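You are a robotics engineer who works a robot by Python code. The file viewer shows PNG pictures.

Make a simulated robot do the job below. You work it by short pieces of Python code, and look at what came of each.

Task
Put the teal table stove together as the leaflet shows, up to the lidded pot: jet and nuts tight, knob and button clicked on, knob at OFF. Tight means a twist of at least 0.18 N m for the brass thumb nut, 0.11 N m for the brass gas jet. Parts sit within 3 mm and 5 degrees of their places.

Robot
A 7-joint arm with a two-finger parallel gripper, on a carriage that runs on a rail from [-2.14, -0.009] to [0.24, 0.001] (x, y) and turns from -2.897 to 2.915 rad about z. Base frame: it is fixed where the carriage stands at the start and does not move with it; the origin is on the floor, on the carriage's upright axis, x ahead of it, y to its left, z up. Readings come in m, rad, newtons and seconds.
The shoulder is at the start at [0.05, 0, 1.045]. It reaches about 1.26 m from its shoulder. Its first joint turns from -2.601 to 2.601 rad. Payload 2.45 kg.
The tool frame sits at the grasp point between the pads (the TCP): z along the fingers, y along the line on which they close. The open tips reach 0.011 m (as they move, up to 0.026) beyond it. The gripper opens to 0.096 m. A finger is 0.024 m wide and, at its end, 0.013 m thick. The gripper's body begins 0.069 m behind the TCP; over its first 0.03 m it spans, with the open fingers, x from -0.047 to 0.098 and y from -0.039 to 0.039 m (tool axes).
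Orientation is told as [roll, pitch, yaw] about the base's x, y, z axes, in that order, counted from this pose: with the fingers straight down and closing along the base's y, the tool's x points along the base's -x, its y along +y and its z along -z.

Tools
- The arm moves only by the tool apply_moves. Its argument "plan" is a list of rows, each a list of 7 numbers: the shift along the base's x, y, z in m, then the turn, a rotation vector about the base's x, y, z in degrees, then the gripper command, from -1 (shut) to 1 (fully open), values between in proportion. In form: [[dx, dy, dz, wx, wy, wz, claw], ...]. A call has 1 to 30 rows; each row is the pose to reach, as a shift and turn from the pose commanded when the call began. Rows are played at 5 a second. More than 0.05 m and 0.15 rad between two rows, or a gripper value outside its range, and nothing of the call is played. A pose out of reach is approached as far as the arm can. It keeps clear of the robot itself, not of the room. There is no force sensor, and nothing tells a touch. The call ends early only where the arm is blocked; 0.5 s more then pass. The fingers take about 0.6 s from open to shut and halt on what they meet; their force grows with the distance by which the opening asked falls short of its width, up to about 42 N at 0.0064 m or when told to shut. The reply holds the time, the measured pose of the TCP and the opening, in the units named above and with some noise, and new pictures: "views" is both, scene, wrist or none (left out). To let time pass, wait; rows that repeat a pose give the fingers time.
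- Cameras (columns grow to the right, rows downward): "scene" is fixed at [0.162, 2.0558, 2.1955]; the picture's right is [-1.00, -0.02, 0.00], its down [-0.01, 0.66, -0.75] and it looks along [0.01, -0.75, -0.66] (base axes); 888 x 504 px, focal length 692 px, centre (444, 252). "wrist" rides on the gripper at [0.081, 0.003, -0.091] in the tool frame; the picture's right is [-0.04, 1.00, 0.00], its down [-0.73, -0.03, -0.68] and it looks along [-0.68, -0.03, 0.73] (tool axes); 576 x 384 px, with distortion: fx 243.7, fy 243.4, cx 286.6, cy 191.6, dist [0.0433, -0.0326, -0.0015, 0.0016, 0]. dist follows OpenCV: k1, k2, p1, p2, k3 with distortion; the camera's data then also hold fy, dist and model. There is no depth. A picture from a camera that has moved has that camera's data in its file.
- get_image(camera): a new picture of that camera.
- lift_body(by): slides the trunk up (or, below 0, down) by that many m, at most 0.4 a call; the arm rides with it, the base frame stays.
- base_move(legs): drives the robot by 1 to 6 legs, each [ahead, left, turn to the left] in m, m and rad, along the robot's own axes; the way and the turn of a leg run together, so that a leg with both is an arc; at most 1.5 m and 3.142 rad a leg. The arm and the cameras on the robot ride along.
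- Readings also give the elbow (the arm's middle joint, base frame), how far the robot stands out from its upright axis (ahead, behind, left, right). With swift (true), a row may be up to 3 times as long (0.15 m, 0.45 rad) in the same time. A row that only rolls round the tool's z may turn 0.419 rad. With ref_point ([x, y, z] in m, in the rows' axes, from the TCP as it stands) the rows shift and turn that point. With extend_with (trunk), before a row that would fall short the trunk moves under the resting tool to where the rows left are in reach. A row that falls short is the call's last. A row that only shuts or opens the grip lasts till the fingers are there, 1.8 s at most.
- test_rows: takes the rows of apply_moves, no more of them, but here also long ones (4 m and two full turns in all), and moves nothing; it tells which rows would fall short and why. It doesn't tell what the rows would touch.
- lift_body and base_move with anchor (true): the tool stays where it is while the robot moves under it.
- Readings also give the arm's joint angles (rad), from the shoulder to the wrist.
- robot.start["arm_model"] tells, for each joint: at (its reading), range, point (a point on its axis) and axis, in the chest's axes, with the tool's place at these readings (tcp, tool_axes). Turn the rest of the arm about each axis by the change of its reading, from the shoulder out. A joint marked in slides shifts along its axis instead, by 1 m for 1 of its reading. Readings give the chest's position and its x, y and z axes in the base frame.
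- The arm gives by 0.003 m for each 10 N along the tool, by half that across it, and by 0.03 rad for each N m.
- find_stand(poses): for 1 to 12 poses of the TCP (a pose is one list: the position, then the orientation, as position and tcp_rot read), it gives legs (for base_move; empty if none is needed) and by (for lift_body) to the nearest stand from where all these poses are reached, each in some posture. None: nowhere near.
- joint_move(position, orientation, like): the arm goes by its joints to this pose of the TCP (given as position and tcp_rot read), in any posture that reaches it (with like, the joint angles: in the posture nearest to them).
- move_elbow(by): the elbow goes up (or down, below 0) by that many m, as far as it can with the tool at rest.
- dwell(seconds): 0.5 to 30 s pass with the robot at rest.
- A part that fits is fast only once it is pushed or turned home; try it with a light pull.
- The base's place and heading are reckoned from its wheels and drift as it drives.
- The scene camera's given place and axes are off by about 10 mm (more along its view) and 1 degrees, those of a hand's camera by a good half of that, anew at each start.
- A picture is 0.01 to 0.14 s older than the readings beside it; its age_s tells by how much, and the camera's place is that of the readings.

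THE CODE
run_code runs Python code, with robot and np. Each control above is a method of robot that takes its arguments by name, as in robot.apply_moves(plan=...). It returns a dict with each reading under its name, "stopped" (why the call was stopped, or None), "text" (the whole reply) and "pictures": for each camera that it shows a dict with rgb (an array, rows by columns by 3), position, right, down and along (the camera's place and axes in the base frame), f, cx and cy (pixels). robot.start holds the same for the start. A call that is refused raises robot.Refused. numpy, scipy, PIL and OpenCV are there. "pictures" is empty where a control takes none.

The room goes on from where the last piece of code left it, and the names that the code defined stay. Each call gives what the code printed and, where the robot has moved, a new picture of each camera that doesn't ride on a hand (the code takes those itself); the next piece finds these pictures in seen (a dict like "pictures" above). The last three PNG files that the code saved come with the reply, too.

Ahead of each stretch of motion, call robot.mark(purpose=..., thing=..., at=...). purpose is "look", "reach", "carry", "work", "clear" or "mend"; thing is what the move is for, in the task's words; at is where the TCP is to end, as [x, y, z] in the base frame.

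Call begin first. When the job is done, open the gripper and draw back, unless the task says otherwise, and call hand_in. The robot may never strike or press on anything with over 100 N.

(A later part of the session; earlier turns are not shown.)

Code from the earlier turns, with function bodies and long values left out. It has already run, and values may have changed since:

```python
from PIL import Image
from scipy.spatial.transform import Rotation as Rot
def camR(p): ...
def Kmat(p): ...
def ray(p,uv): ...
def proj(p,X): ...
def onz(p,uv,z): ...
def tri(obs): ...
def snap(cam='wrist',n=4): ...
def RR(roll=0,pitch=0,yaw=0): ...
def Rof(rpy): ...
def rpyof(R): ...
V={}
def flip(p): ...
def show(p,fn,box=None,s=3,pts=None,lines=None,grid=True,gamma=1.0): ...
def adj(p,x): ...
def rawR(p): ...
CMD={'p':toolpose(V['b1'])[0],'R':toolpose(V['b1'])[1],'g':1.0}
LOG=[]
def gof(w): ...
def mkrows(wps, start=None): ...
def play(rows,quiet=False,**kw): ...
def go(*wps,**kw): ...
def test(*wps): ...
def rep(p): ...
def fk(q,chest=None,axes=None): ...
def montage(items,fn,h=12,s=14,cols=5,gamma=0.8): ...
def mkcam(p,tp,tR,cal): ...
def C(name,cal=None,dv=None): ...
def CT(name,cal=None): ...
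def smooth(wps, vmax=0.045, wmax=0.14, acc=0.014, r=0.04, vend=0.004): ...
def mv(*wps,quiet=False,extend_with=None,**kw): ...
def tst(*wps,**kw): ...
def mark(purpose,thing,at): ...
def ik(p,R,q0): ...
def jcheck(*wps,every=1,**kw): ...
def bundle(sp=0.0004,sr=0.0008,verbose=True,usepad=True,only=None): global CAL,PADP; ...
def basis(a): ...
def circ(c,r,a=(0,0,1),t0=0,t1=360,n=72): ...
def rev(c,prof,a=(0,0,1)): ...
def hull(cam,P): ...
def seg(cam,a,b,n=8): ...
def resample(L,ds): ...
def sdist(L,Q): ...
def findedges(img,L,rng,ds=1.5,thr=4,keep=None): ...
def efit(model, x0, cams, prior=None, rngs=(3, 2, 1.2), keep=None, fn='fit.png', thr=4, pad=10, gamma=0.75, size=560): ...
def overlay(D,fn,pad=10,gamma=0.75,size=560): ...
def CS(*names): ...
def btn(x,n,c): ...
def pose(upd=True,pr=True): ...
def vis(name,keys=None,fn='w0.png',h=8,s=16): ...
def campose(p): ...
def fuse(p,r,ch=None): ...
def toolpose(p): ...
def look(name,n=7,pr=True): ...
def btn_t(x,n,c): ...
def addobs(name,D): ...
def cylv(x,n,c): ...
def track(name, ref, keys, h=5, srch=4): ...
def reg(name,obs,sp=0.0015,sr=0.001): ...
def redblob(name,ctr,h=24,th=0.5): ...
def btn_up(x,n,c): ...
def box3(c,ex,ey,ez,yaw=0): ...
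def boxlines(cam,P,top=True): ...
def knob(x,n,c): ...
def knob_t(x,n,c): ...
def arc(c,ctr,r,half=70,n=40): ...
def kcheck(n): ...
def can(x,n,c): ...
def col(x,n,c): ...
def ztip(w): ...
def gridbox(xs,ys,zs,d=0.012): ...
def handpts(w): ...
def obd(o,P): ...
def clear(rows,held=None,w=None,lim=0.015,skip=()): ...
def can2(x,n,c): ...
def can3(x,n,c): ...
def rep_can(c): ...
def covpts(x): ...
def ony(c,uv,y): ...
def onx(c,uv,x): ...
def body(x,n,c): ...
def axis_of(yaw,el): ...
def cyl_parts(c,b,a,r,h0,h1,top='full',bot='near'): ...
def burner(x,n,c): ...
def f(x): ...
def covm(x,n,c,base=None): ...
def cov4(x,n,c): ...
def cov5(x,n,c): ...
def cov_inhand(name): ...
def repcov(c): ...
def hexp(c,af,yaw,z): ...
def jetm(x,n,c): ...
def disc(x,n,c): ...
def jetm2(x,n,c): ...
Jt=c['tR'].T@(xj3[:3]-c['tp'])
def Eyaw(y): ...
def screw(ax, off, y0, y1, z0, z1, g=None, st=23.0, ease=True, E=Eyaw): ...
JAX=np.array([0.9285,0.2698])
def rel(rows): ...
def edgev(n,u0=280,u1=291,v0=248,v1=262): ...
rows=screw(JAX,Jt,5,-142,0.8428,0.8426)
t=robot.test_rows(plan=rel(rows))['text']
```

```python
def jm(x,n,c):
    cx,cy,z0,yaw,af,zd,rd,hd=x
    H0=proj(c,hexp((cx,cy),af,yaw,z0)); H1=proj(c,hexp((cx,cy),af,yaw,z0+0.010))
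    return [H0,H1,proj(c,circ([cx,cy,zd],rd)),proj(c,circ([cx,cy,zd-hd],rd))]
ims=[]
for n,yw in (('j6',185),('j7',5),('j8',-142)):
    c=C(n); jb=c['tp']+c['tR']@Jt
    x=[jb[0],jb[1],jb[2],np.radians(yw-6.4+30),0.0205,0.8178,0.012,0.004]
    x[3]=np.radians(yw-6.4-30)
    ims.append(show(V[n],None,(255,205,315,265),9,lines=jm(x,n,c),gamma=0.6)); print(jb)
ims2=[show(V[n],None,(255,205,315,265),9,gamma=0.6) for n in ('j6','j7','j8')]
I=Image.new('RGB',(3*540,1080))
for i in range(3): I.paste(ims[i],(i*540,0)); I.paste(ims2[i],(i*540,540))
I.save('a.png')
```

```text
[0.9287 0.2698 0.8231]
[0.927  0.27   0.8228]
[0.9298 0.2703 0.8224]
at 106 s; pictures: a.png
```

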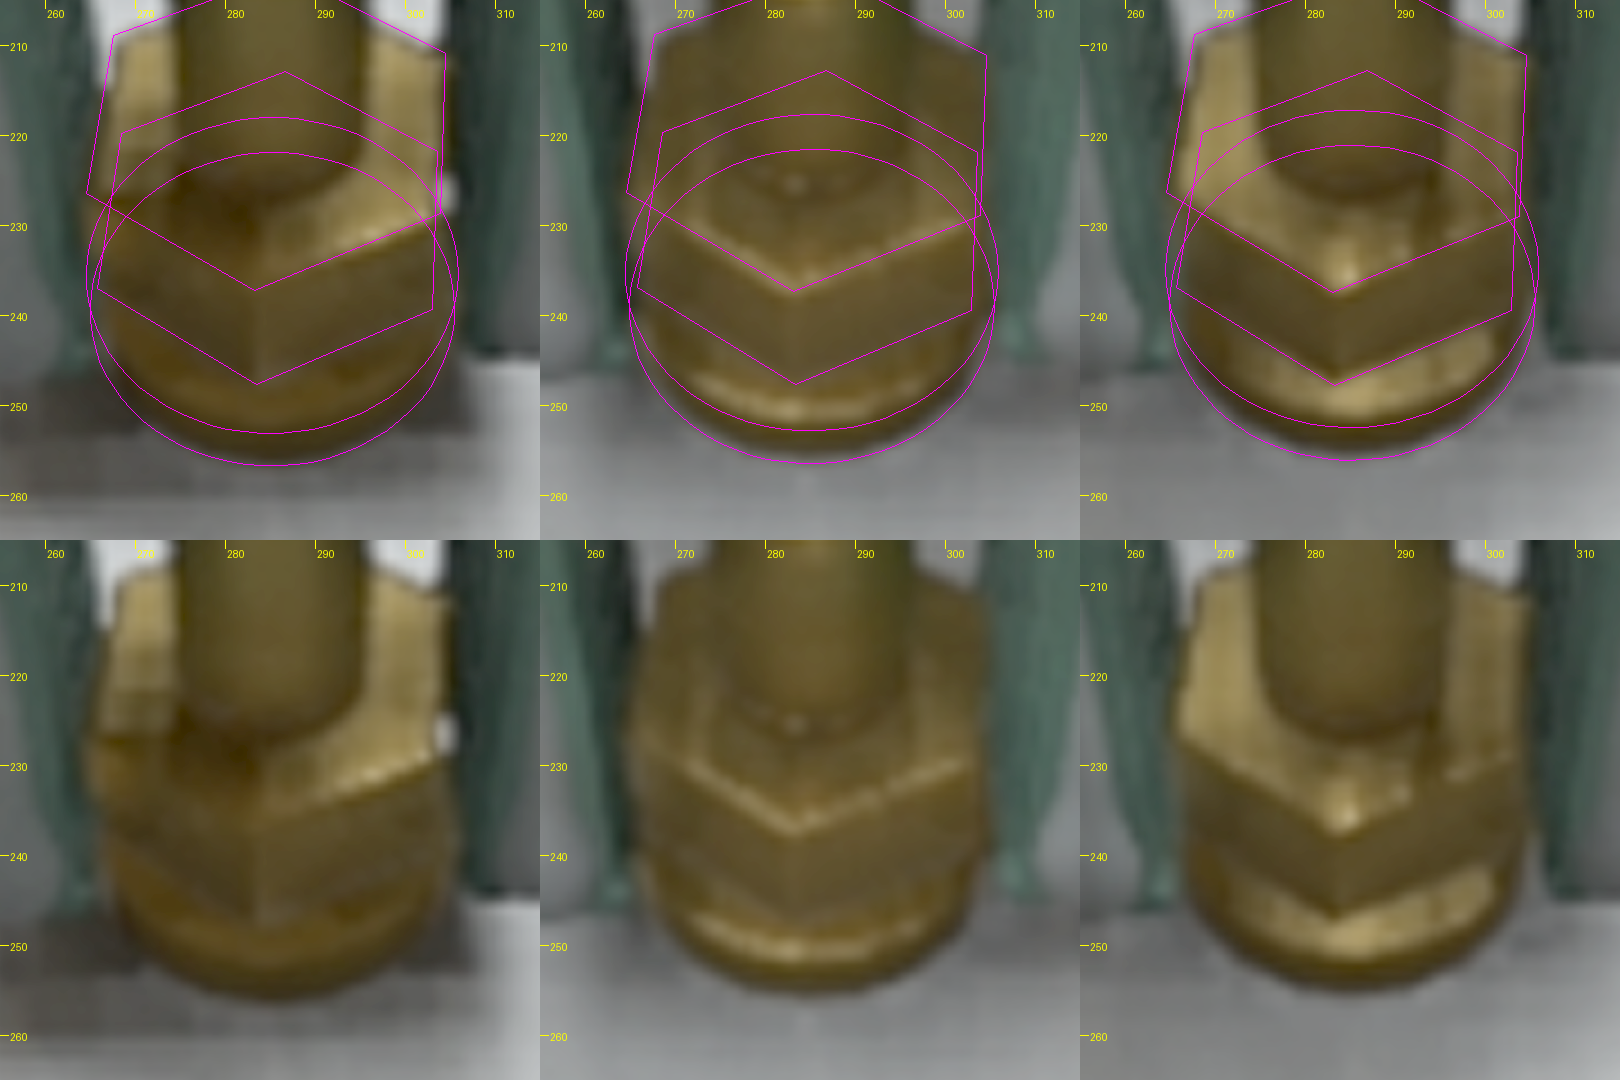

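```python
def wrap(a): return (a+180)%360-180
def turnback(ax,y0,y1,z1,wopen,wshut,E=Eyaw,off=np.zeros(3)):
    rows=[(CMD['p'].copy(),CMD['R'],gof(wopen))]
    rr=screw(ax,off,y0,y1,z1,z1,g=gof(wopen),E=E,st=23.5)
    rows+=rr+[(rr[-1][0],rr[-1][1],gof(wshut))]
    return rows
def stroke(ax,y0,y1,z0,pitch,seg=46,E=Eyaw,off=np.zeros(3),lag=0.35,dw=0.0006,first=None,base=lambda y:0.08-0.0016*y):
    w0=LOG[-1][1]['grip_width']; y=y0; out=[]
    ys=[] if first is None else [y0-first]
    s=ys[0] if ys else y0; n=int(np.ceil((s-y1)/seg-1e-9)); ys+=list(np.linspace(s,y1,n+1)[1:])
    for yy in ys:
        rows=screw(ax,off,y,yy,z0-(y0-y)/360*pitch,z0-(y0-yy)/360*pitch,ease=(y-yy>70),E=E,st=23.2)
        r=play(rows,quiet=True); y=yy
        e=wrap(np.degrees(r['tcp_rot'][2])-y)-base(y); print('yaw %.0f lag %.2f w %.4f z %.4f q7 %.3f'%(y,e,r['grip_width'],r['position'][2],r['joint angles'][6]))
        if r['stopped'] or e>lag or r['grip_width']-w0>dw: print('resistance'); break
    return y
rows=turnback(JAX,-142,151.8,0.8460,0.033,0.015)
t=robot.test_rows(plan=rel(rows))['text']; print(t)
mark('work','brass gas jet',rows[-1][0])
play(rows)
look('j9'); print(edgev('j9'))
show(V['j9'],'b.png',(230,170,350,300),6,gamma=0.7)
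```

```text
every row is in reach
Traceback (most recent call last):
  File "code97", line 21, in <module>
    play(rows)
    ~~~~^^^^^^
  File "code8", line 34, in play
    r=robot.apply_moves(plan=rel(ch),**kw)
Refused: row 2 steps farther than a row can; nothing moved
at 106 s; pictures: scene
```

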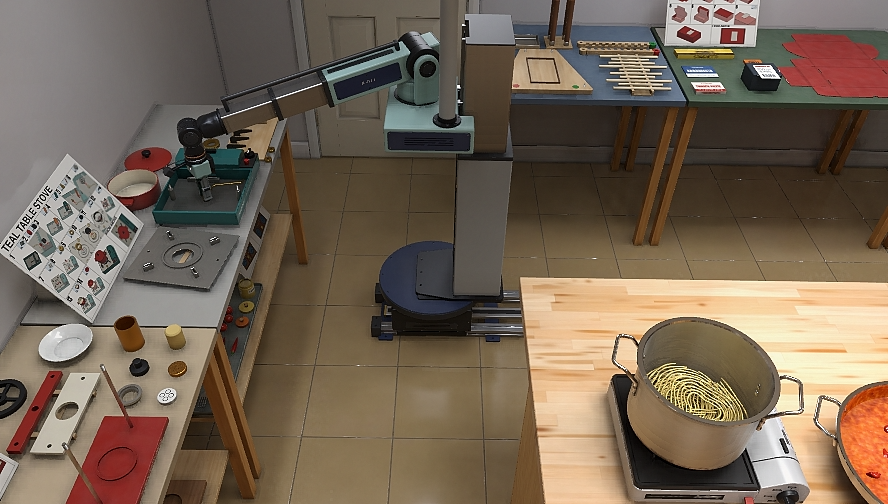

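```python
def turnback(ax,y0,y1,z1,wopen,wshut,E=Eyaw,off=np.zeros(3)):
    p=np.r_[ax[:2],0]-RR(0,0,y0)@np.r_[off[:2],0]-E(y0); p[2]=z1
    rows=[(p,CMD['R'],CMD['g'])] if np.linalg.norm(p-CMD['p'])>0.0006 else []
    rows+=[((p if rows else CMD['p'].copy()),CMD['R'],gof(wopen))]
    rr=screw(ax,off,y0,y1,z1,z1,g=gof(wopen),E=E,st=23.5)
    rows+=rr+[(rr[-1][0],rr[-1][1],gof(wshut))]
    return rows
rows=turnback(JAX,-142,151.8,0.8460,0.033,0.015)
play(rows)
look('j9'); print(edgev('j9'))
show(V['j9'],'b.png',(230,170,350,300),6,gamma=0.7)
```

```text
t 110.5 cmd [0.9283 0.2737 0.846 ] [  0.    0.  151.8] read [0.9294, 0.2692, 0.8493] [  0.34  -0.06 151.78] w 0.0239 q [-0.374, 1.396, 0.141, 0.141, -0.002, -1.403, -2.274]
j9 pose [0.9276 0.2701 0.8491] [  0.34  -0.16 151.83] err mm [-0.7 -3.5  3.1] deg [-0.23  0.3   0.03] spread [2.5 0.5 1.1]
256.983908045977
at 111 s; pictures: scene, b.png
```

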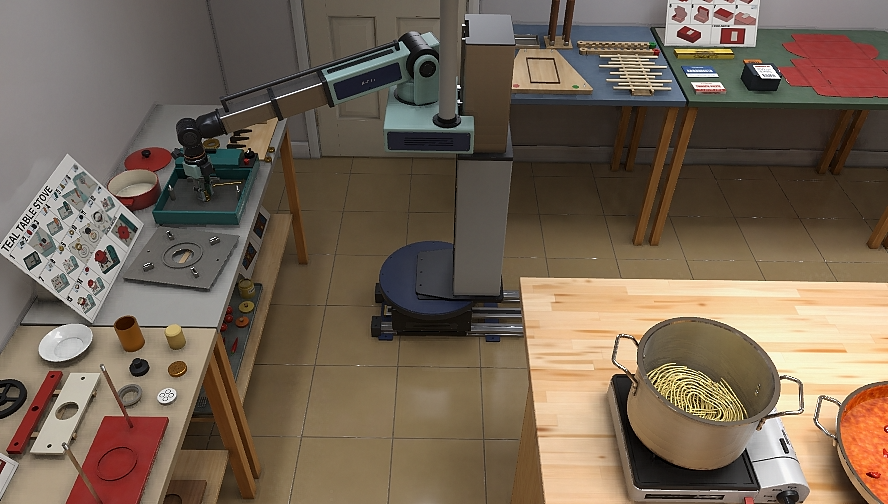

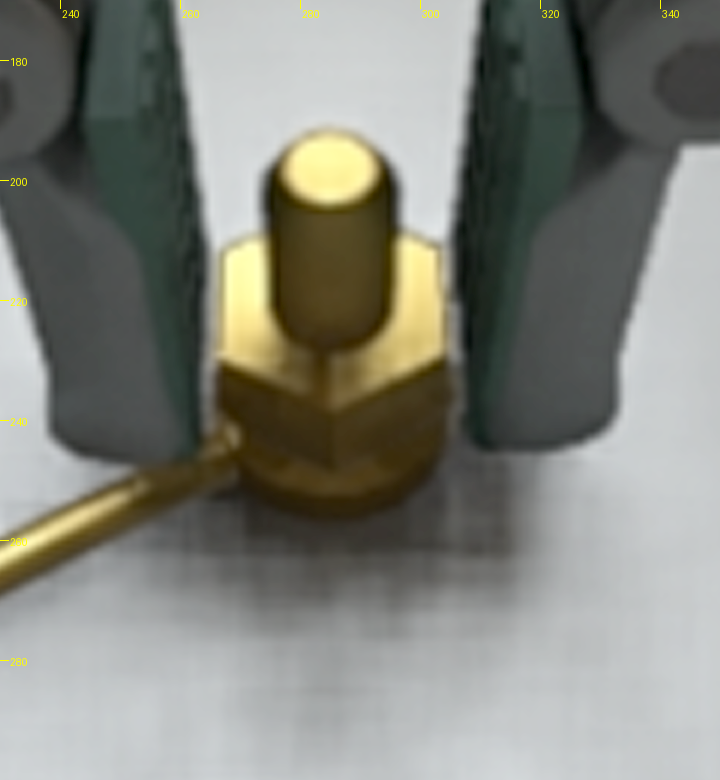

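```python
r=robot.dwell(seconds=0.5); LOG.append((dict(CMD),r)); print(r['grip_width'],r['position'],np.degrees(r['tcp_rot']))
look('j10')
I=Image.new('RGB',(1600,800)); I.paste(show(V['j8'],None,(245,185,325,265),10,gamma=0.7),(0,0)); I.paste(show(V['j10'],None,(245,185,325,265),10,gamma=0.7),(800,0)); I.save('b.png')
```

```text
0.0239 [0.9288, 0.269, 0.8498] [  0.3438   0.1146 151.7765]
j10 pose [0.9278 0.2703 0.8494] [  0.36   0.09 151.83] err mm [-0.5 -3.4  3.4] deg [-0.36  0.09  0.03] spread [1.4 0.2 0.9]
at 111 s; pictures: scene, b.png
```

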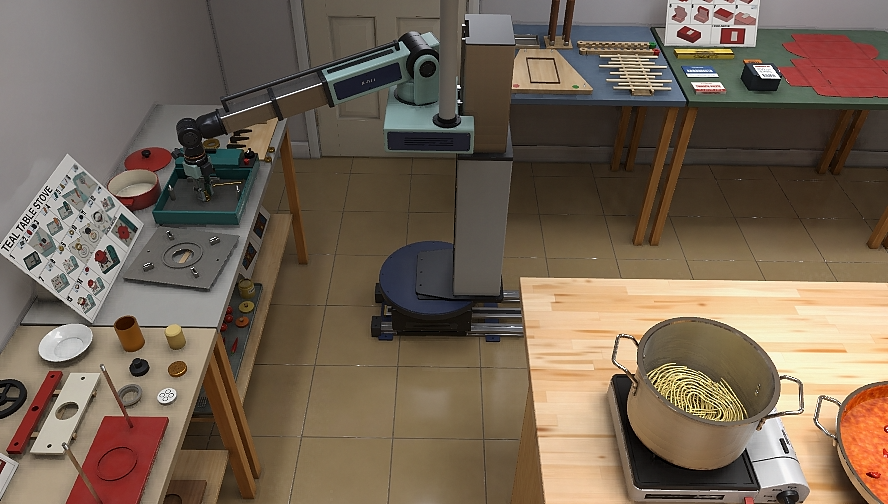

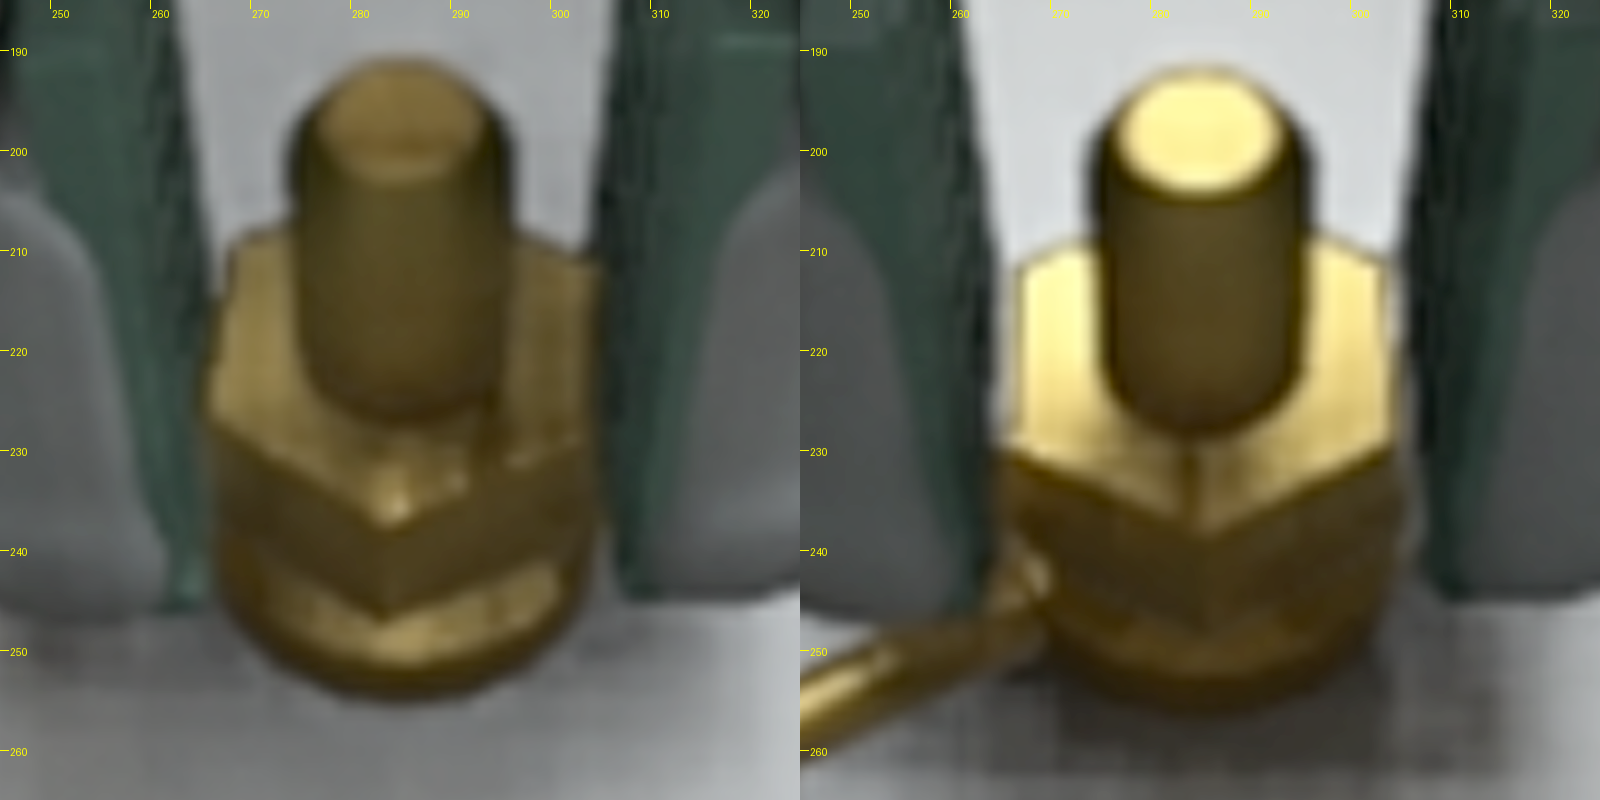

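```python
mark('work','brass gas jet',CMD['p']-[0,0,0.0015])
y=stroke(JAX,151.8,-146,0.8460,1.6e-3,seg=60,first=120)
look('j11'); print(y,edgev('j11'))
show(V['j11'],'b.png',(245,185,325,265),10,gamma=0.7)
```

```text
yaw 32 lag -0.03 w 0.0239 z 0.8498 q7 -0.182
yaw -27 lag -0.22 w 0.0239 z 0.8487 q7 0.855
yaw -87 lag -0.29 w 0.0239 z 0.8503 q7 1.892
yaw -146 lag -0.53 w 0.0239 z 0.8501 q7 2.927
j11 pose [0.9276 0.2697 0.8489] [   0.29   -0.21 -146.12] err mm [-0.7 -3.9  4.2] deg [-0.36  0.01 -0.12] spread [0.6 0.8 1. ]
-146.0 255.920625
at 116 s; pictures: scene, b.png
```

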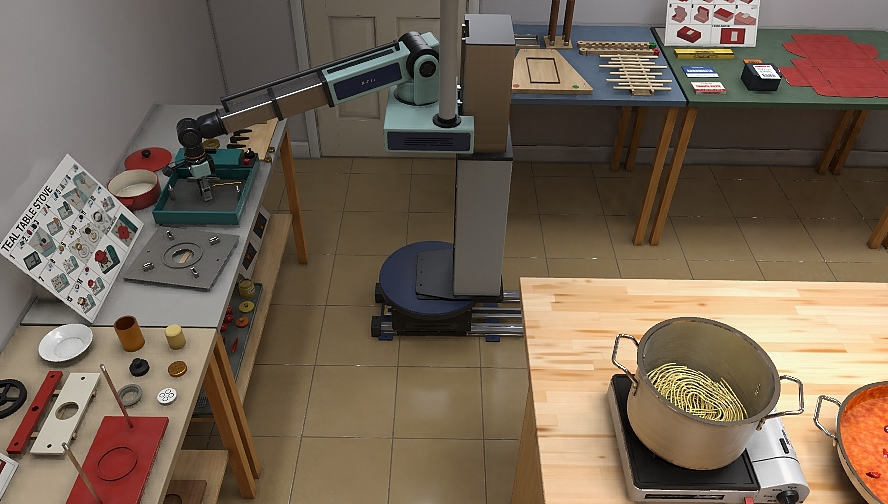

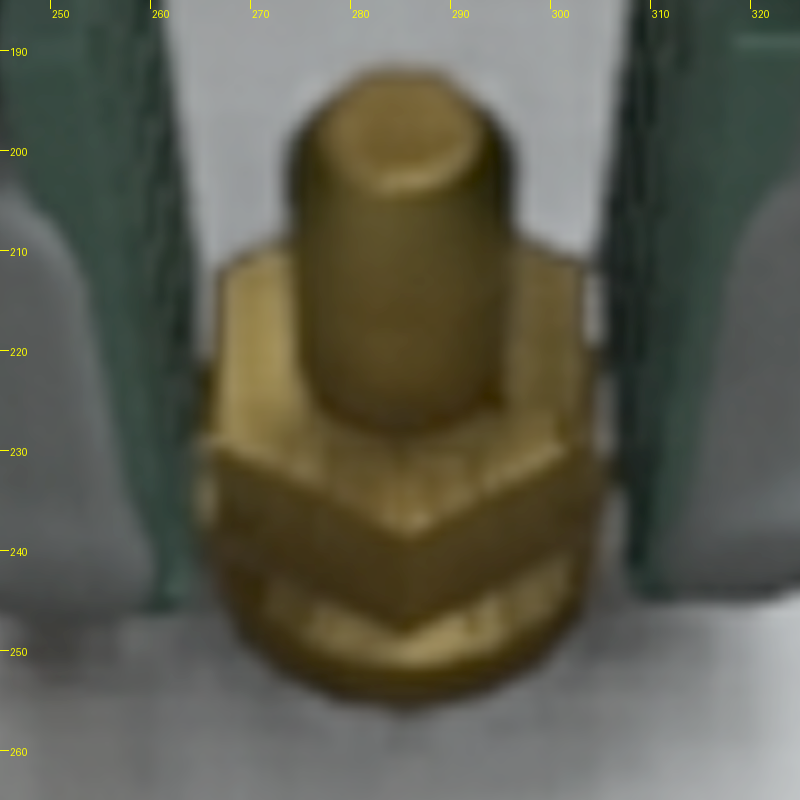

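```python
rows=turnback(JAX,-146,190.3,0.8452,0.033,0.015)
t=robot.test_rows(plan=rel(rows))['text']; print(t)
if 'would fall short' not in t:
    mark('work','brass gas jet',rows[-1][0])
    play(rows); look('j12'); 
    y=stroke(JAX,190.3,-146,0.8452,1.3e-3,seg=68,base=lambda y:0,lag=0.45)
    look('j13'); print(y,edgev('j12'),edgev('j13'))
    I=Image.new('RGB',(1600,800)); I.paste(show(V['j12'],None,(245,185,325,265),10,gamma=0.7),(0,0)); I.paste(show(V['j13'],None,(245,185,325,265),10,gamma=0.7),(800,0)); I.save('b.png')
```

```text
every row is in reach
t 120.9 cmd [0.9283 0.2737 0.8452] [   0.     0.  -169.7] read [0.9272, 0.2688, 0.8473] [   0.46   -0.23 -169.71] w 0.0226 q [-0.375, 1.393, 0.141, 0.141, -0.005, -1.398, -2.944]
j12 pose [0.9268 0.2701 0.8471] [   0.37   -0.21 -169.75] err mm [-1.5 -3.7  1.9] deg [-0.4   0.14 -0.05] spread [0.9 0.2 1.2]
yaw 123 lag 0.15 w 0.0226 z 0.8471 q7 -1.773
yaw 56 lag 0.08 w 0.0226 z 0.8469 q7 -0.602
yaw -11 lag 0.19 w 0.0226 z 0.8476 q7 0.571
yaw -79 lag -0.10 w 0.0226 z 0.8474 q7 1.749
yaw -146 lag 0.30 w 0.0226 z 0.8472 q7 2.922
j13 pose [0.9282 0.2703 0.8465] [   0.21    0.05 -145.81] err mm [-0.1 -3.4  2.5] deg [-0.15 -0.16  0.19] spread [0.6 1.4 1. ]
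-146.0 253.42732376793512 252.84129793510326
at 126 s; pictures: scene, b.png
```

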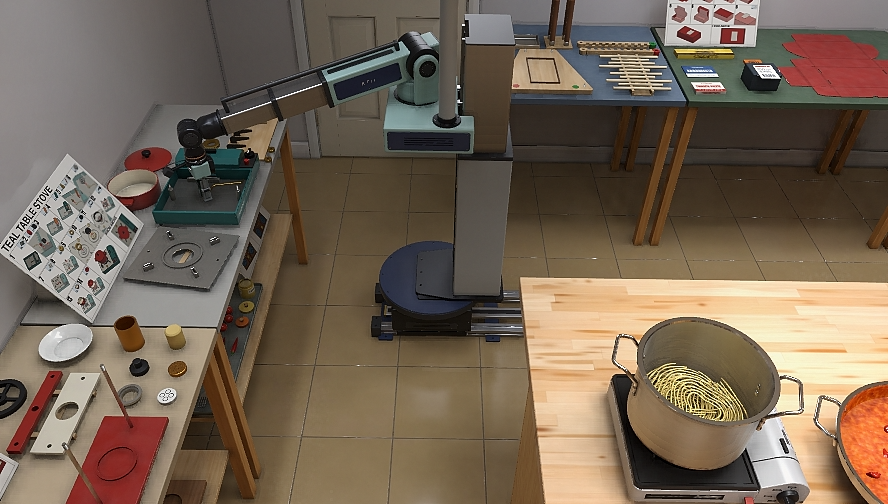

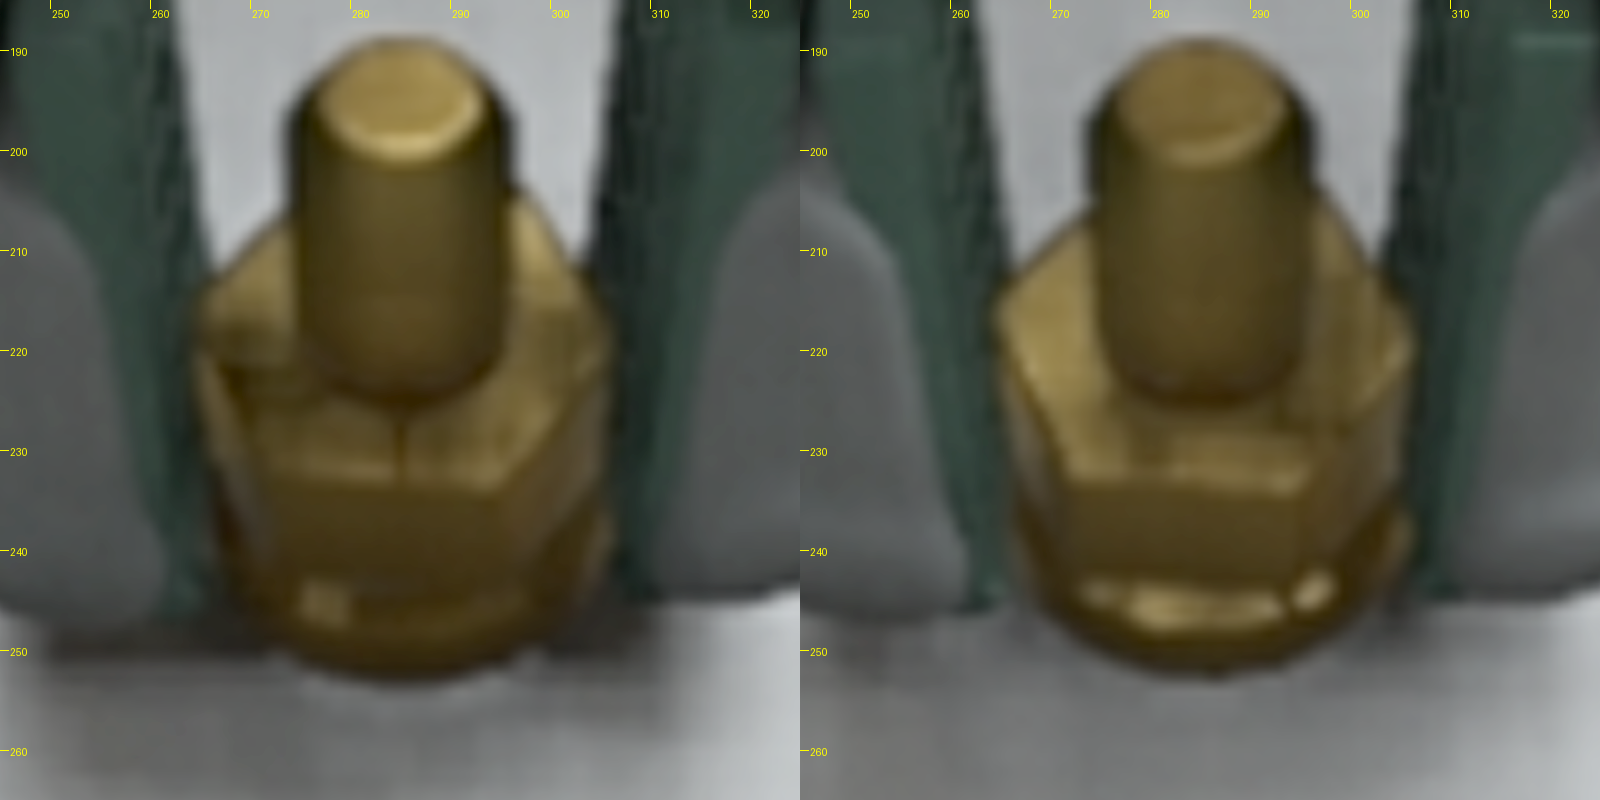

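```python
def jz(x,n,c):
    # tool frame model: axis xy, z of nozzle top, z of disc bottom (tool z points down)
    a=(0,0,-1)
    N=hull(c,rev([x[0],x[1],x[2]],[(0.0058,-0.008),(0.0058,-0.0025),(0.0040,0)],a))
    D=arc(c,[x[0],x[1],x[3]],0.012,50)
    return [N,D]
res={}
for n in ['j5','j6','j7','j8','j10','j11','j12','j13']:
    c=CT(n); x0=[0.0007,0,-0.0006,0.036] if n not in('j12','j13') else [0.0007,0,-0.002,0.033]
    x=efit(jz,x0,{n:c},prior=[0.00001,0.001,0.01,0.01],keep={n:(lambda Q:(Q[:,1]<205)|(Q[:,1]>245))},fn=None); res[n]=x
for n,x in res.items(): print(n,(x*1e3).round(2),'top above floor',((x[3]-x[2])*1e3).round(2))
```

```text
Traceback (most recent call last):
  File "code102", line 11, in <module>
    x=efit(jz,x0,{n:c},prior=[0.00001,0.001,0.01,0.01],keep={n:(lambda Q:(Q[:,1]<205)|(Q[:,1]>245))},fn=None); res[n]=x
  File "code22", line 43, in efit
    E={n:[findedges(c['rgb'],L,rng,keep=keep.get(n),thr=thr) for L in model(x,n,c)] for n,c in cams.items()}
          ~~~~~~~~~^^^^^^^^^^^^^^^^^^^^^^^^^^^^^^^^^^^^^^^^^
  File "code22", line 37, in findedges
    if keep is None or keep(*q): out.append(q)
                       ~~~~^^^^
TypeError: <lambda>() takes 1 positional argument but 2 were given
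at 126 s; pictures: none, as the robot has not moved
```

```python
res={}
for n in ['j5','j6','j7','j8','j10','j11','j12','j13']:
    c=CT(n); x0=[0.0007,0,-0.0006,0.036] if n not in('j12','j13') else [0.0007,0,-0.002,0.033]
    x=efit(jz,x0,{n:c},prior=[0.00001,0.001,0.01,0.01],keep={n:(lambda u,v:(v<205)|(v>245))},fn='fit.png' if n=='j13' else None); res[n]=x
for n,x in res.items(): print(n,(x*1e3).round(2),'top above floor',((x[3]-x[2])*1e3).round(2))
```

```text
fit [ 0.0007 -0.     -0.0006  0.0361] sd [0.     0.0002 0.0003 0.0004] rms px 0.22 n 56
fit [ 0.0007 -0.     -0.0006  0.0361] sd [0.     0.0002 0.0003 0.0004] rms px 0.24 n 55
fit [ 0.0007 -0.     -0.0006  0.0354] sd [0.     0.0002 0.0003 0.0004] rms px 0.16 n 56
fit [ 0.0007 -0.     -0.0005  0.035 ] sd [0.     0.0002 0.0003 0.0004] rms px 0.2 n 56
fit [ 0.0007 -0.      0.0011  0.0366] sd [0.     0.0002 0.0004 0.0005] rms px 0.3 n 49
fit [ 0.0007 -0.      0.0002  0.0356] sd [0.     0.0002 0.0003 0.0004] rms px 0.19 n 55
fit [ 0.0007 -0.     -0.002   0.0331] sd [0.     0.0002 0.0003 0.0004] rms px 0.25 n 56
fit [ 0.0007 -0.     -0.0019  0.0322] sd [0.     0.0002 0.0003 0.0004] rms px 0.21 n 58
j5 [ 0.7  -0.02 -0.61 36.14] top above floor 36.74
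j6 [ 0.7  -0.01 -0.62 36.12] top above floor 36.74
j7 [ 0.7  -0.04 -0.55 35.38] top above floor 35.94
j8 [ 0.7  -0.05 -0.53 34.99] top above floor 35.51
j10 [ 0.7  -0.01  1.14 36.57] top above floor 35.43
j11 [ 0.7  -0.03  0.24 35.56] top above floor 35.32
j12 [ 0.7  -0.02 -2.05 33.07] top above floor 35.12
j13 [ 0.7  -0.03 -1.92 32.22] top above floor 34.14
at 126 s; pictures: fit.png
```

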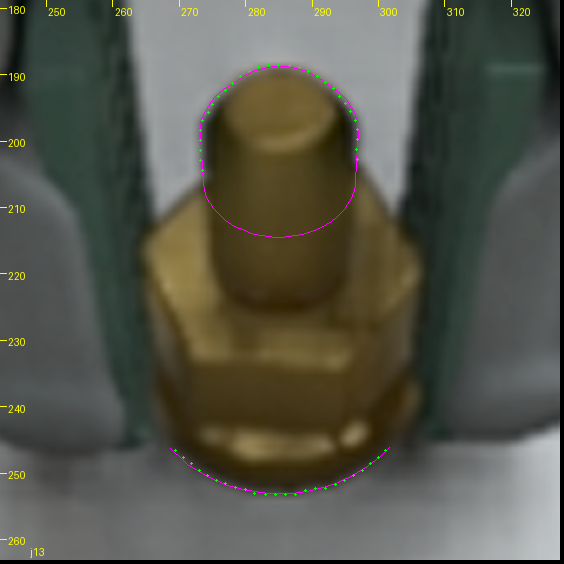

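```python
def jh(n,fn=None):
    c=CT(n); x0=res[list(res)[-1]]
    x=efit(jz,x0,{n:c},prior=[0.00001,0.001,0.01,0.01],keep={n:(lambda u,v:(v<205)|(v>245))},fn=fn,rngs=(4,2,1.2)); res[n]=x
    print(n,(x*1e3).round(2),'top above floor',((x[3]-x[2])*1e3).round(2))
rows=turnback(JAX,-146,169,0.8452,0.033,0.015)
mark('work','brass gas jet',rows[-1][0])
play(rows); look('j14'); 
y=stroke(JAX,169,-146,0.8452,1.5e-3,seg=46,base=lambda y:0,lag=0.45)
look('j15'); print(y); jh('j14'); jh('j15')
I=Image.new('RGB',(1600,800)); I.paste(show(V['j14'],None,(245,185,325,265),10,gamma=0.7),(0,0)); I.paste(show(V['j15'],None,(245,185,325,265),10,gamma=0.7),(800,0)); I.save('b.png')
```

```text
t 131.6 cmd [0.9283 0.2737 0.8452] [  0.   0. 169.] read [0.9273, 0.2682, 0.8504] [  0.34  -0.06 168.85] w 0.0221 q [-0.374, 1.396, 0.141, 0.141, -0.003, -1.398, -2.571]
j14 pose [0.9274 0.2701 0.8493] [  0.27  -0.02 168.81] err mm [-0.9 -3.7  4.1] deg [-0.26  0.07 -0.19] spread [0.8 1.3 0.6]
yaw 124 lag -0.01 w 0.0221 z 0.8502 q7 -1.787
yaw 79 lag 0.07 w 0.0221 z 0.8492 q7 -1.007
yaw 34 lag -0.42 w 0.0221 z 0.8491 q7 -0.215
yaw -11 lag 0.06 w 0.0221 z 0.8494 q7 0.565
yaw -56 lag -0.15 w 0.0221 z 0.8492 q7 1.353
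yaw -101 lag 0.04 w 0.0221 z 0.8480 q7 2.140
yaw -146 lag -0.05 w 0.0224 z 0.8479 q7 2.925
j15 pose [0.928  0.2699 0.8484] [   0.3    -0.08 -146.03] err mm [-0.3 -3.7  4.5] deg [-0.3  -0.1  -0.03] spread [0.8 0.7 2.3]
-146.0
fit [ 0.0007 -0.      0.0011  0.0306] sd [0.     0.0002 0.0004 0.0005] rms px 0.28 n 46
j14 [ 0.7  -0.04  1.14 30.62] top above floor 29.48
fit [ 0.0007 -0.      0.0013  0.0347] sd [0.     0.0002 0.0003 0.0004] rms px 0.18 n 53
j15 [ 0.7  -0.04  1.34 34.74] top above floor 33.39
at 138 s; pictures: scene, b.png
```

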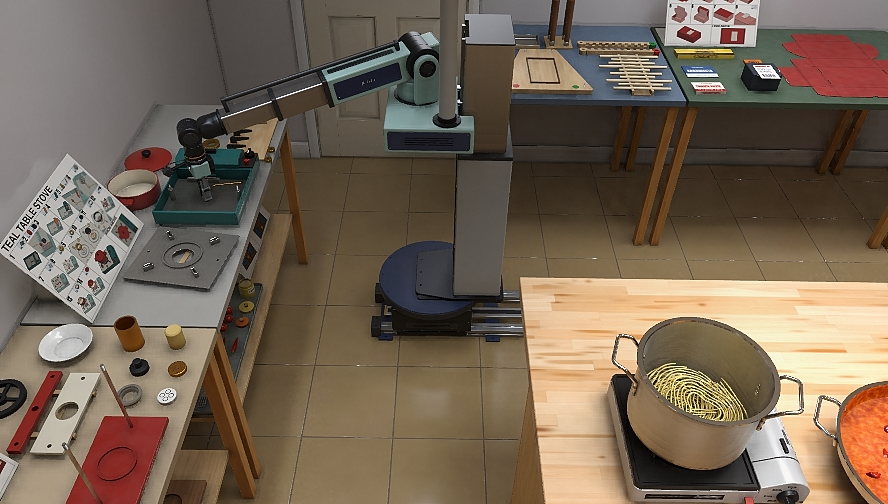

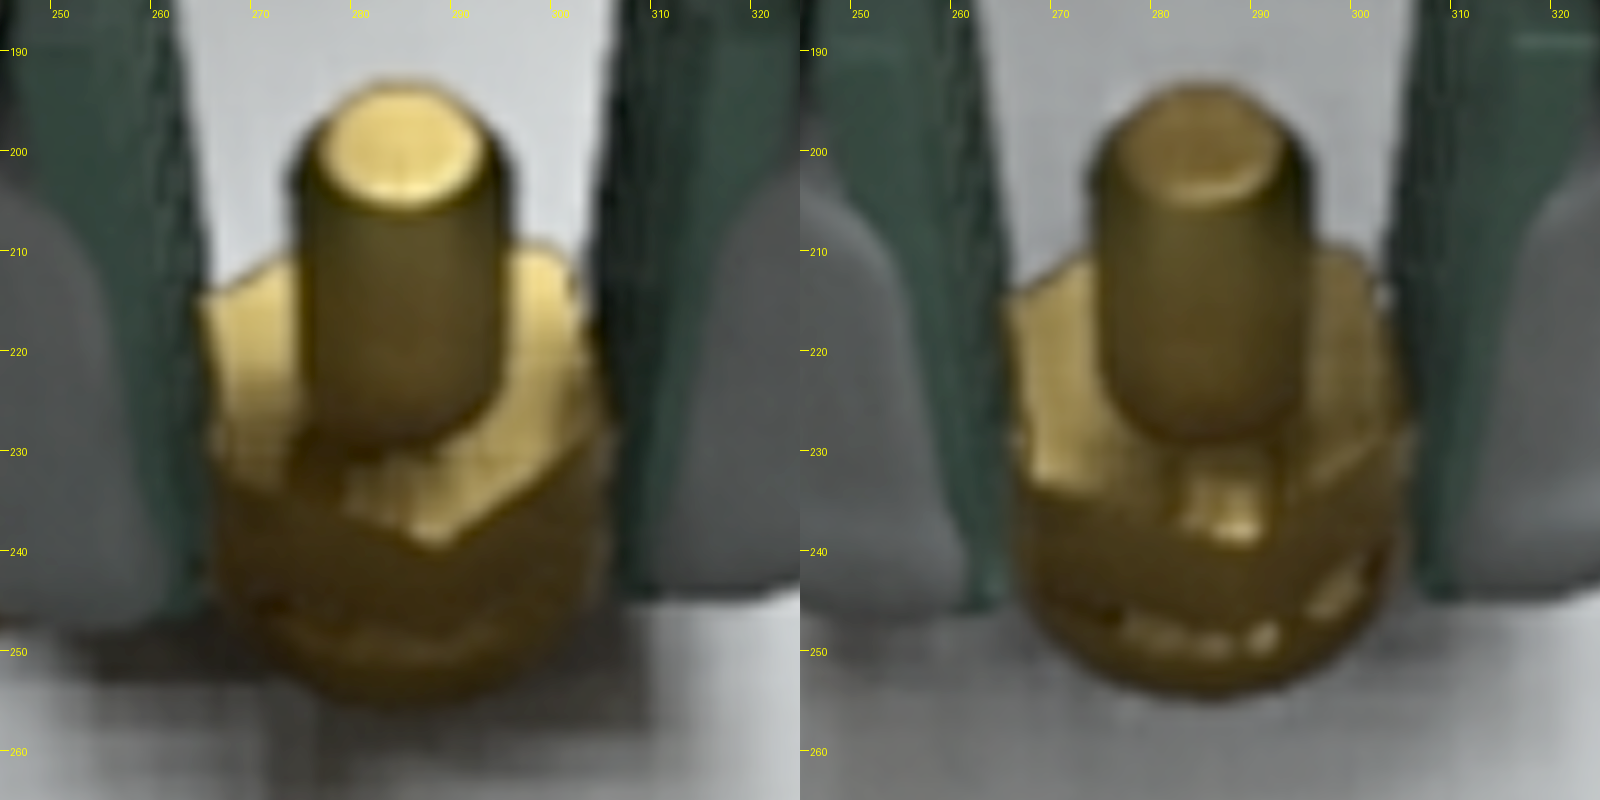

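```python
rows=turnback(JAX,-146,170,0.8440,0.033,0.015)
mark('work','brass gas jet',rows[-1][0])
play(rows); look('j16'); 
y=stroke(JAX,170,124,0.8440,1.0e-3,seg=23,base=lambda y:0,lag=0.45,dw=0.0005)
look('j17'); print(y)
I=Image.new('RGB',(1600,800)); I.paste(show(V['j16'],None,(245,185,325,265),10,gamma=0.7),(0,0)); I.paste(show(V['j17'],None,(245,185,325,265),10,gamma=0.7),(800,0)); I.save('b.png')
```

```text
t 143.3 cmd [0.9283 0.2737 0.844 ] [  0.   0. 170.] read [0.9281, 0.2682, 0.8474] [  0.17   0.17 170.05] w 0.0224 q [-0.375, 1.393, 0.141, 0.141, -0.005, -1.393, -2.59]
j16 pose [0.9276 0.2701 0.8466] [  0.2    0.15 170.  ] err mm [-0.7 -3.6  2.6] deg [-0.22 -0.12  0.  ] spread [0.2 1.  0.8]
yaw 147 lag 0.19 w 0.0224 z 0.8473 q7 -2.189
yaw 124 lag -0.18 w 0.0224 z 0.8472 q7 -1.785
j17 pose [0.9274 0.27   0.8466] [  0.2    0.08 123.87] err mm [-0.9 -3.5  2.7] deg [-0.18  0.12 -0.13] spread [1.  0.6 0.8]
124.0
at 145 s; pictures: scene, b.png
```

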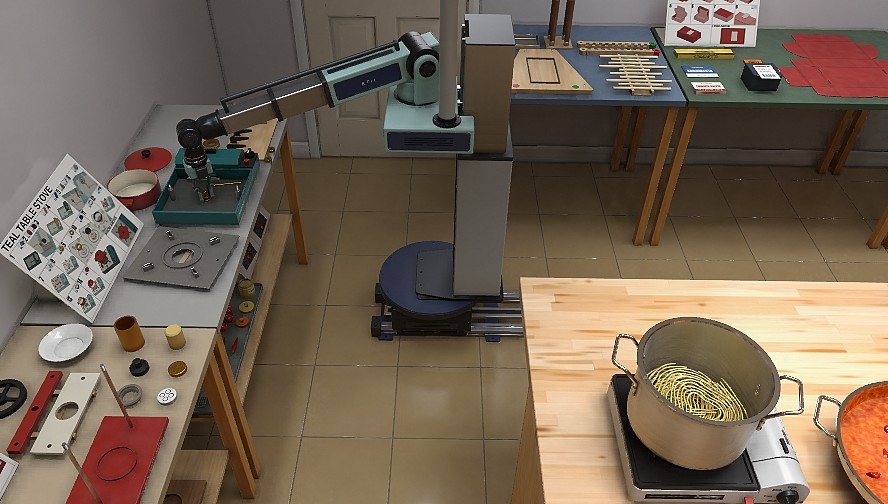

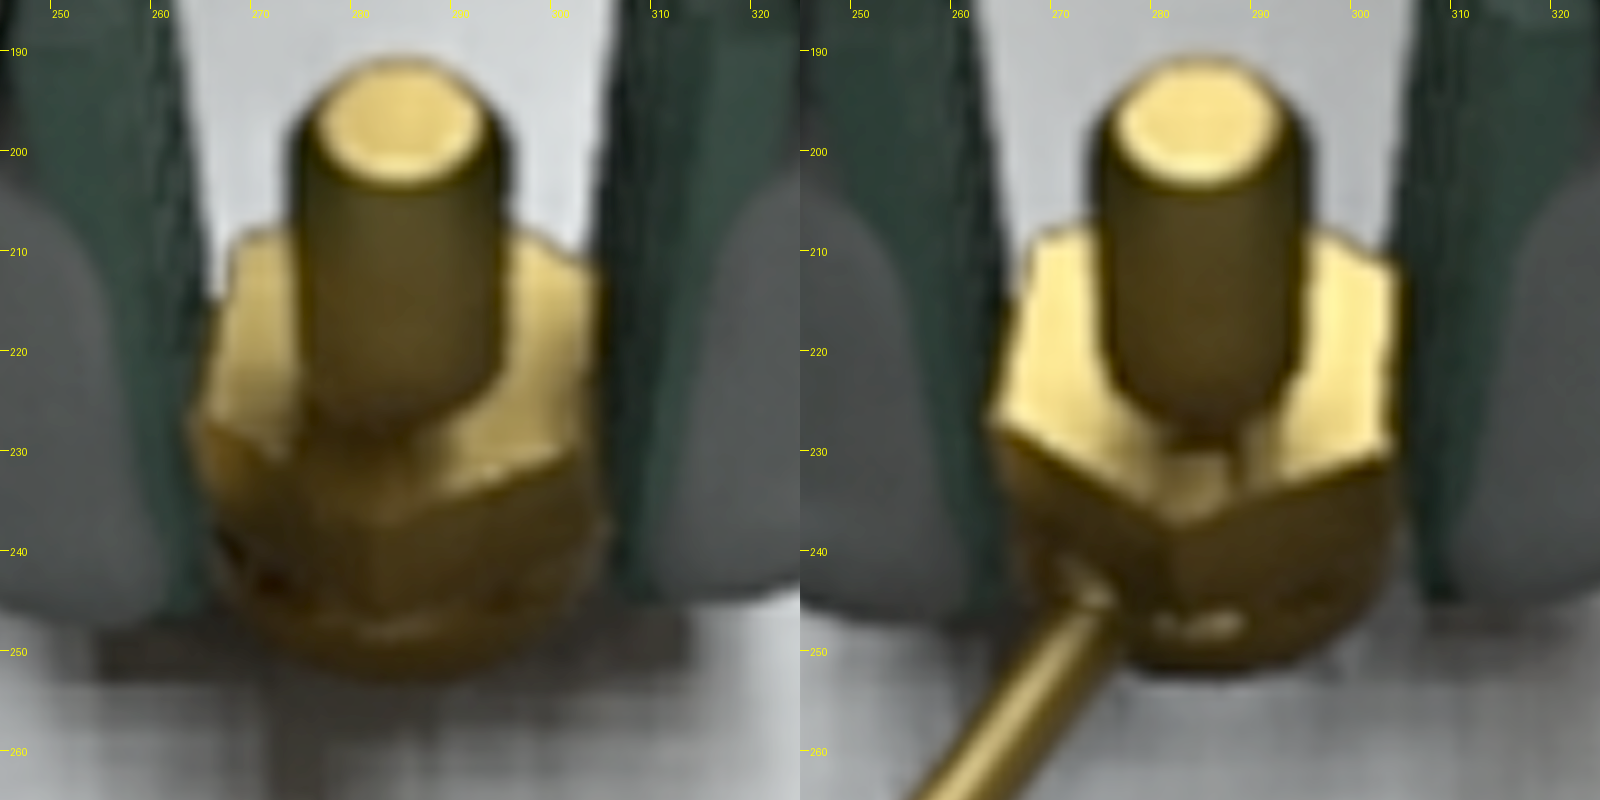

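```python
y=stroke(JAX,124,-146,0.8439,1.2e-3,seg=46,base=lambda y:0,lag=0.45,dw=0.0005)
look('j18'); print(y); res['x']=np.array([0.0007,0,-0.0005,0.0322]); jh('j18')
I=Image.new('RGB',(1600,800)); I.paste(show(V['j17'],None,(245,185,325,265),10,gamma=0.7),(0,0)); I.paste(show(V['j18'],None,(245,185,325,265),10,gamma=0.7),(800,0)); I.save('b.png')
```

```text
yaw 79 lag -0.22 w 0.0224 z 0.8454 q7 -0.998
yaw 34 lag -0.25 w 0.0224 z 0.8453 q7 -0.215
yaw -11 lag 0.57 w 0.0242 z 0.8451 q7 0.555
resistance
j18 pose [0.9278 0.27   0.8461] [  0.08   0.09 -10.38] err mm [-0.5 -2.6  2.6] deg [0.1  0.08 0.62] spread [0.4 0.4 2.5]
-11.0
fit [ 0.0007 -0.0001 -0.0009  0.0317] sd [0.     0.0002 0.0003 0.0004] rms px 0.16 n 57
j18 [ 0.7  -0.05 -0.88 31.69] top above floor 32.56
at 148 s; pictures: scene, b.png
```

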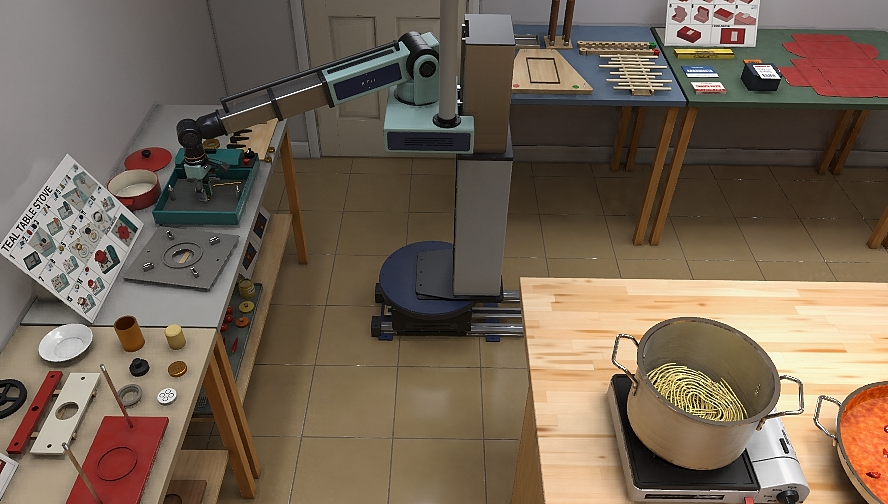

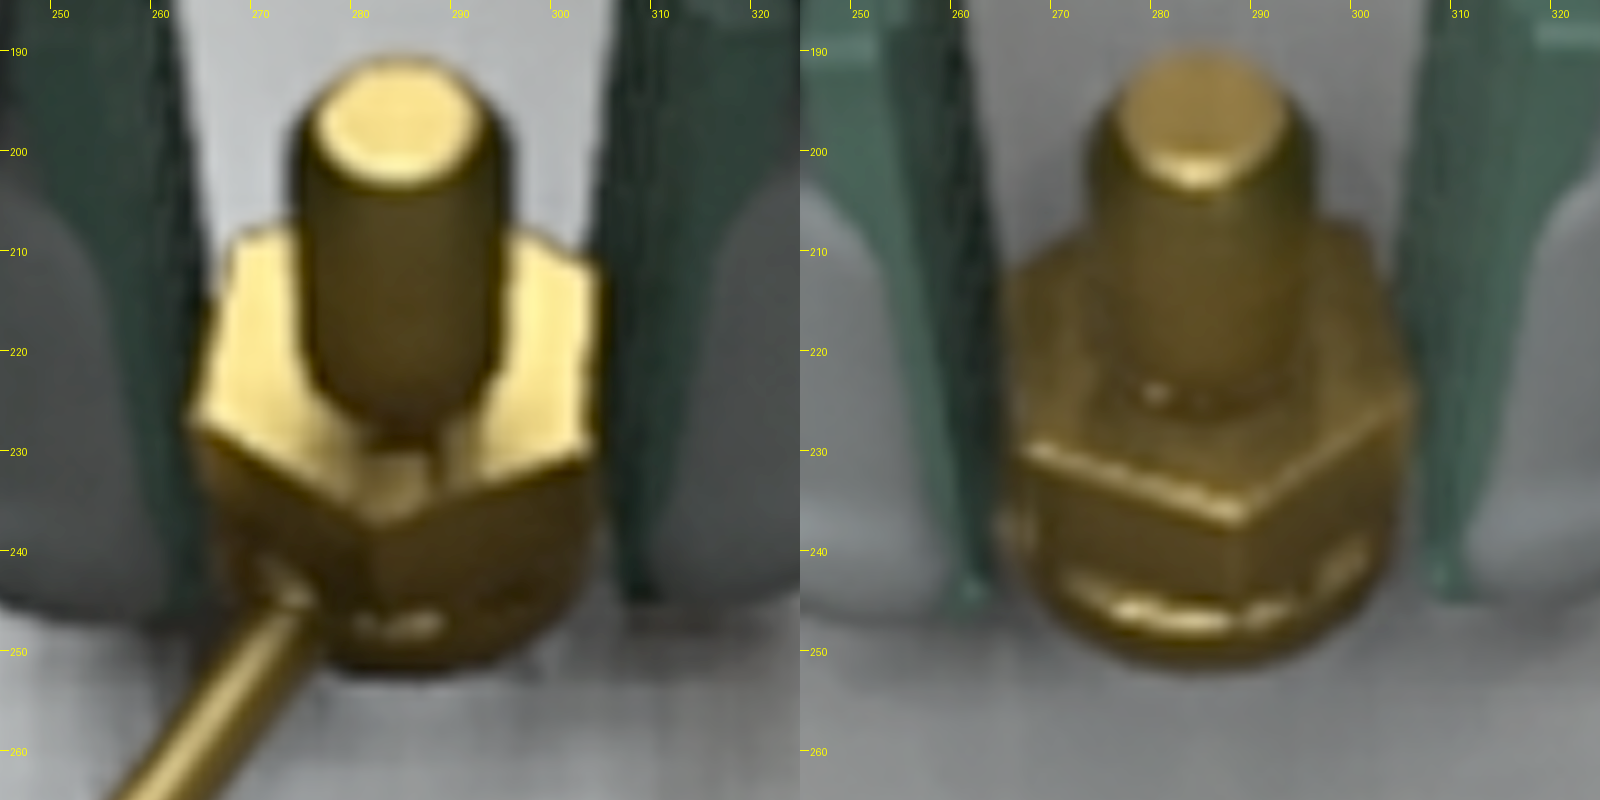

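```python
a=show(V['j7'],None,(390,120,510,290),6,gamma=0.7); b=show(V['j18'],None,(380,130,576,340),5,gamma=0.7)
I=Image.new('RGB',(a.width+b.width,max(a.height,b.height))); I.paste(a,(0,0)); I.paste(b,(a.width,0)); I.save('a.png')
show(V['j8'],'b.png',(10,125,220,275),6,gamma=0.7)
show(V['j18'],'c.png',None,2)
```

```text
at 148 s; pictures: a.png, b.png, c.png
```

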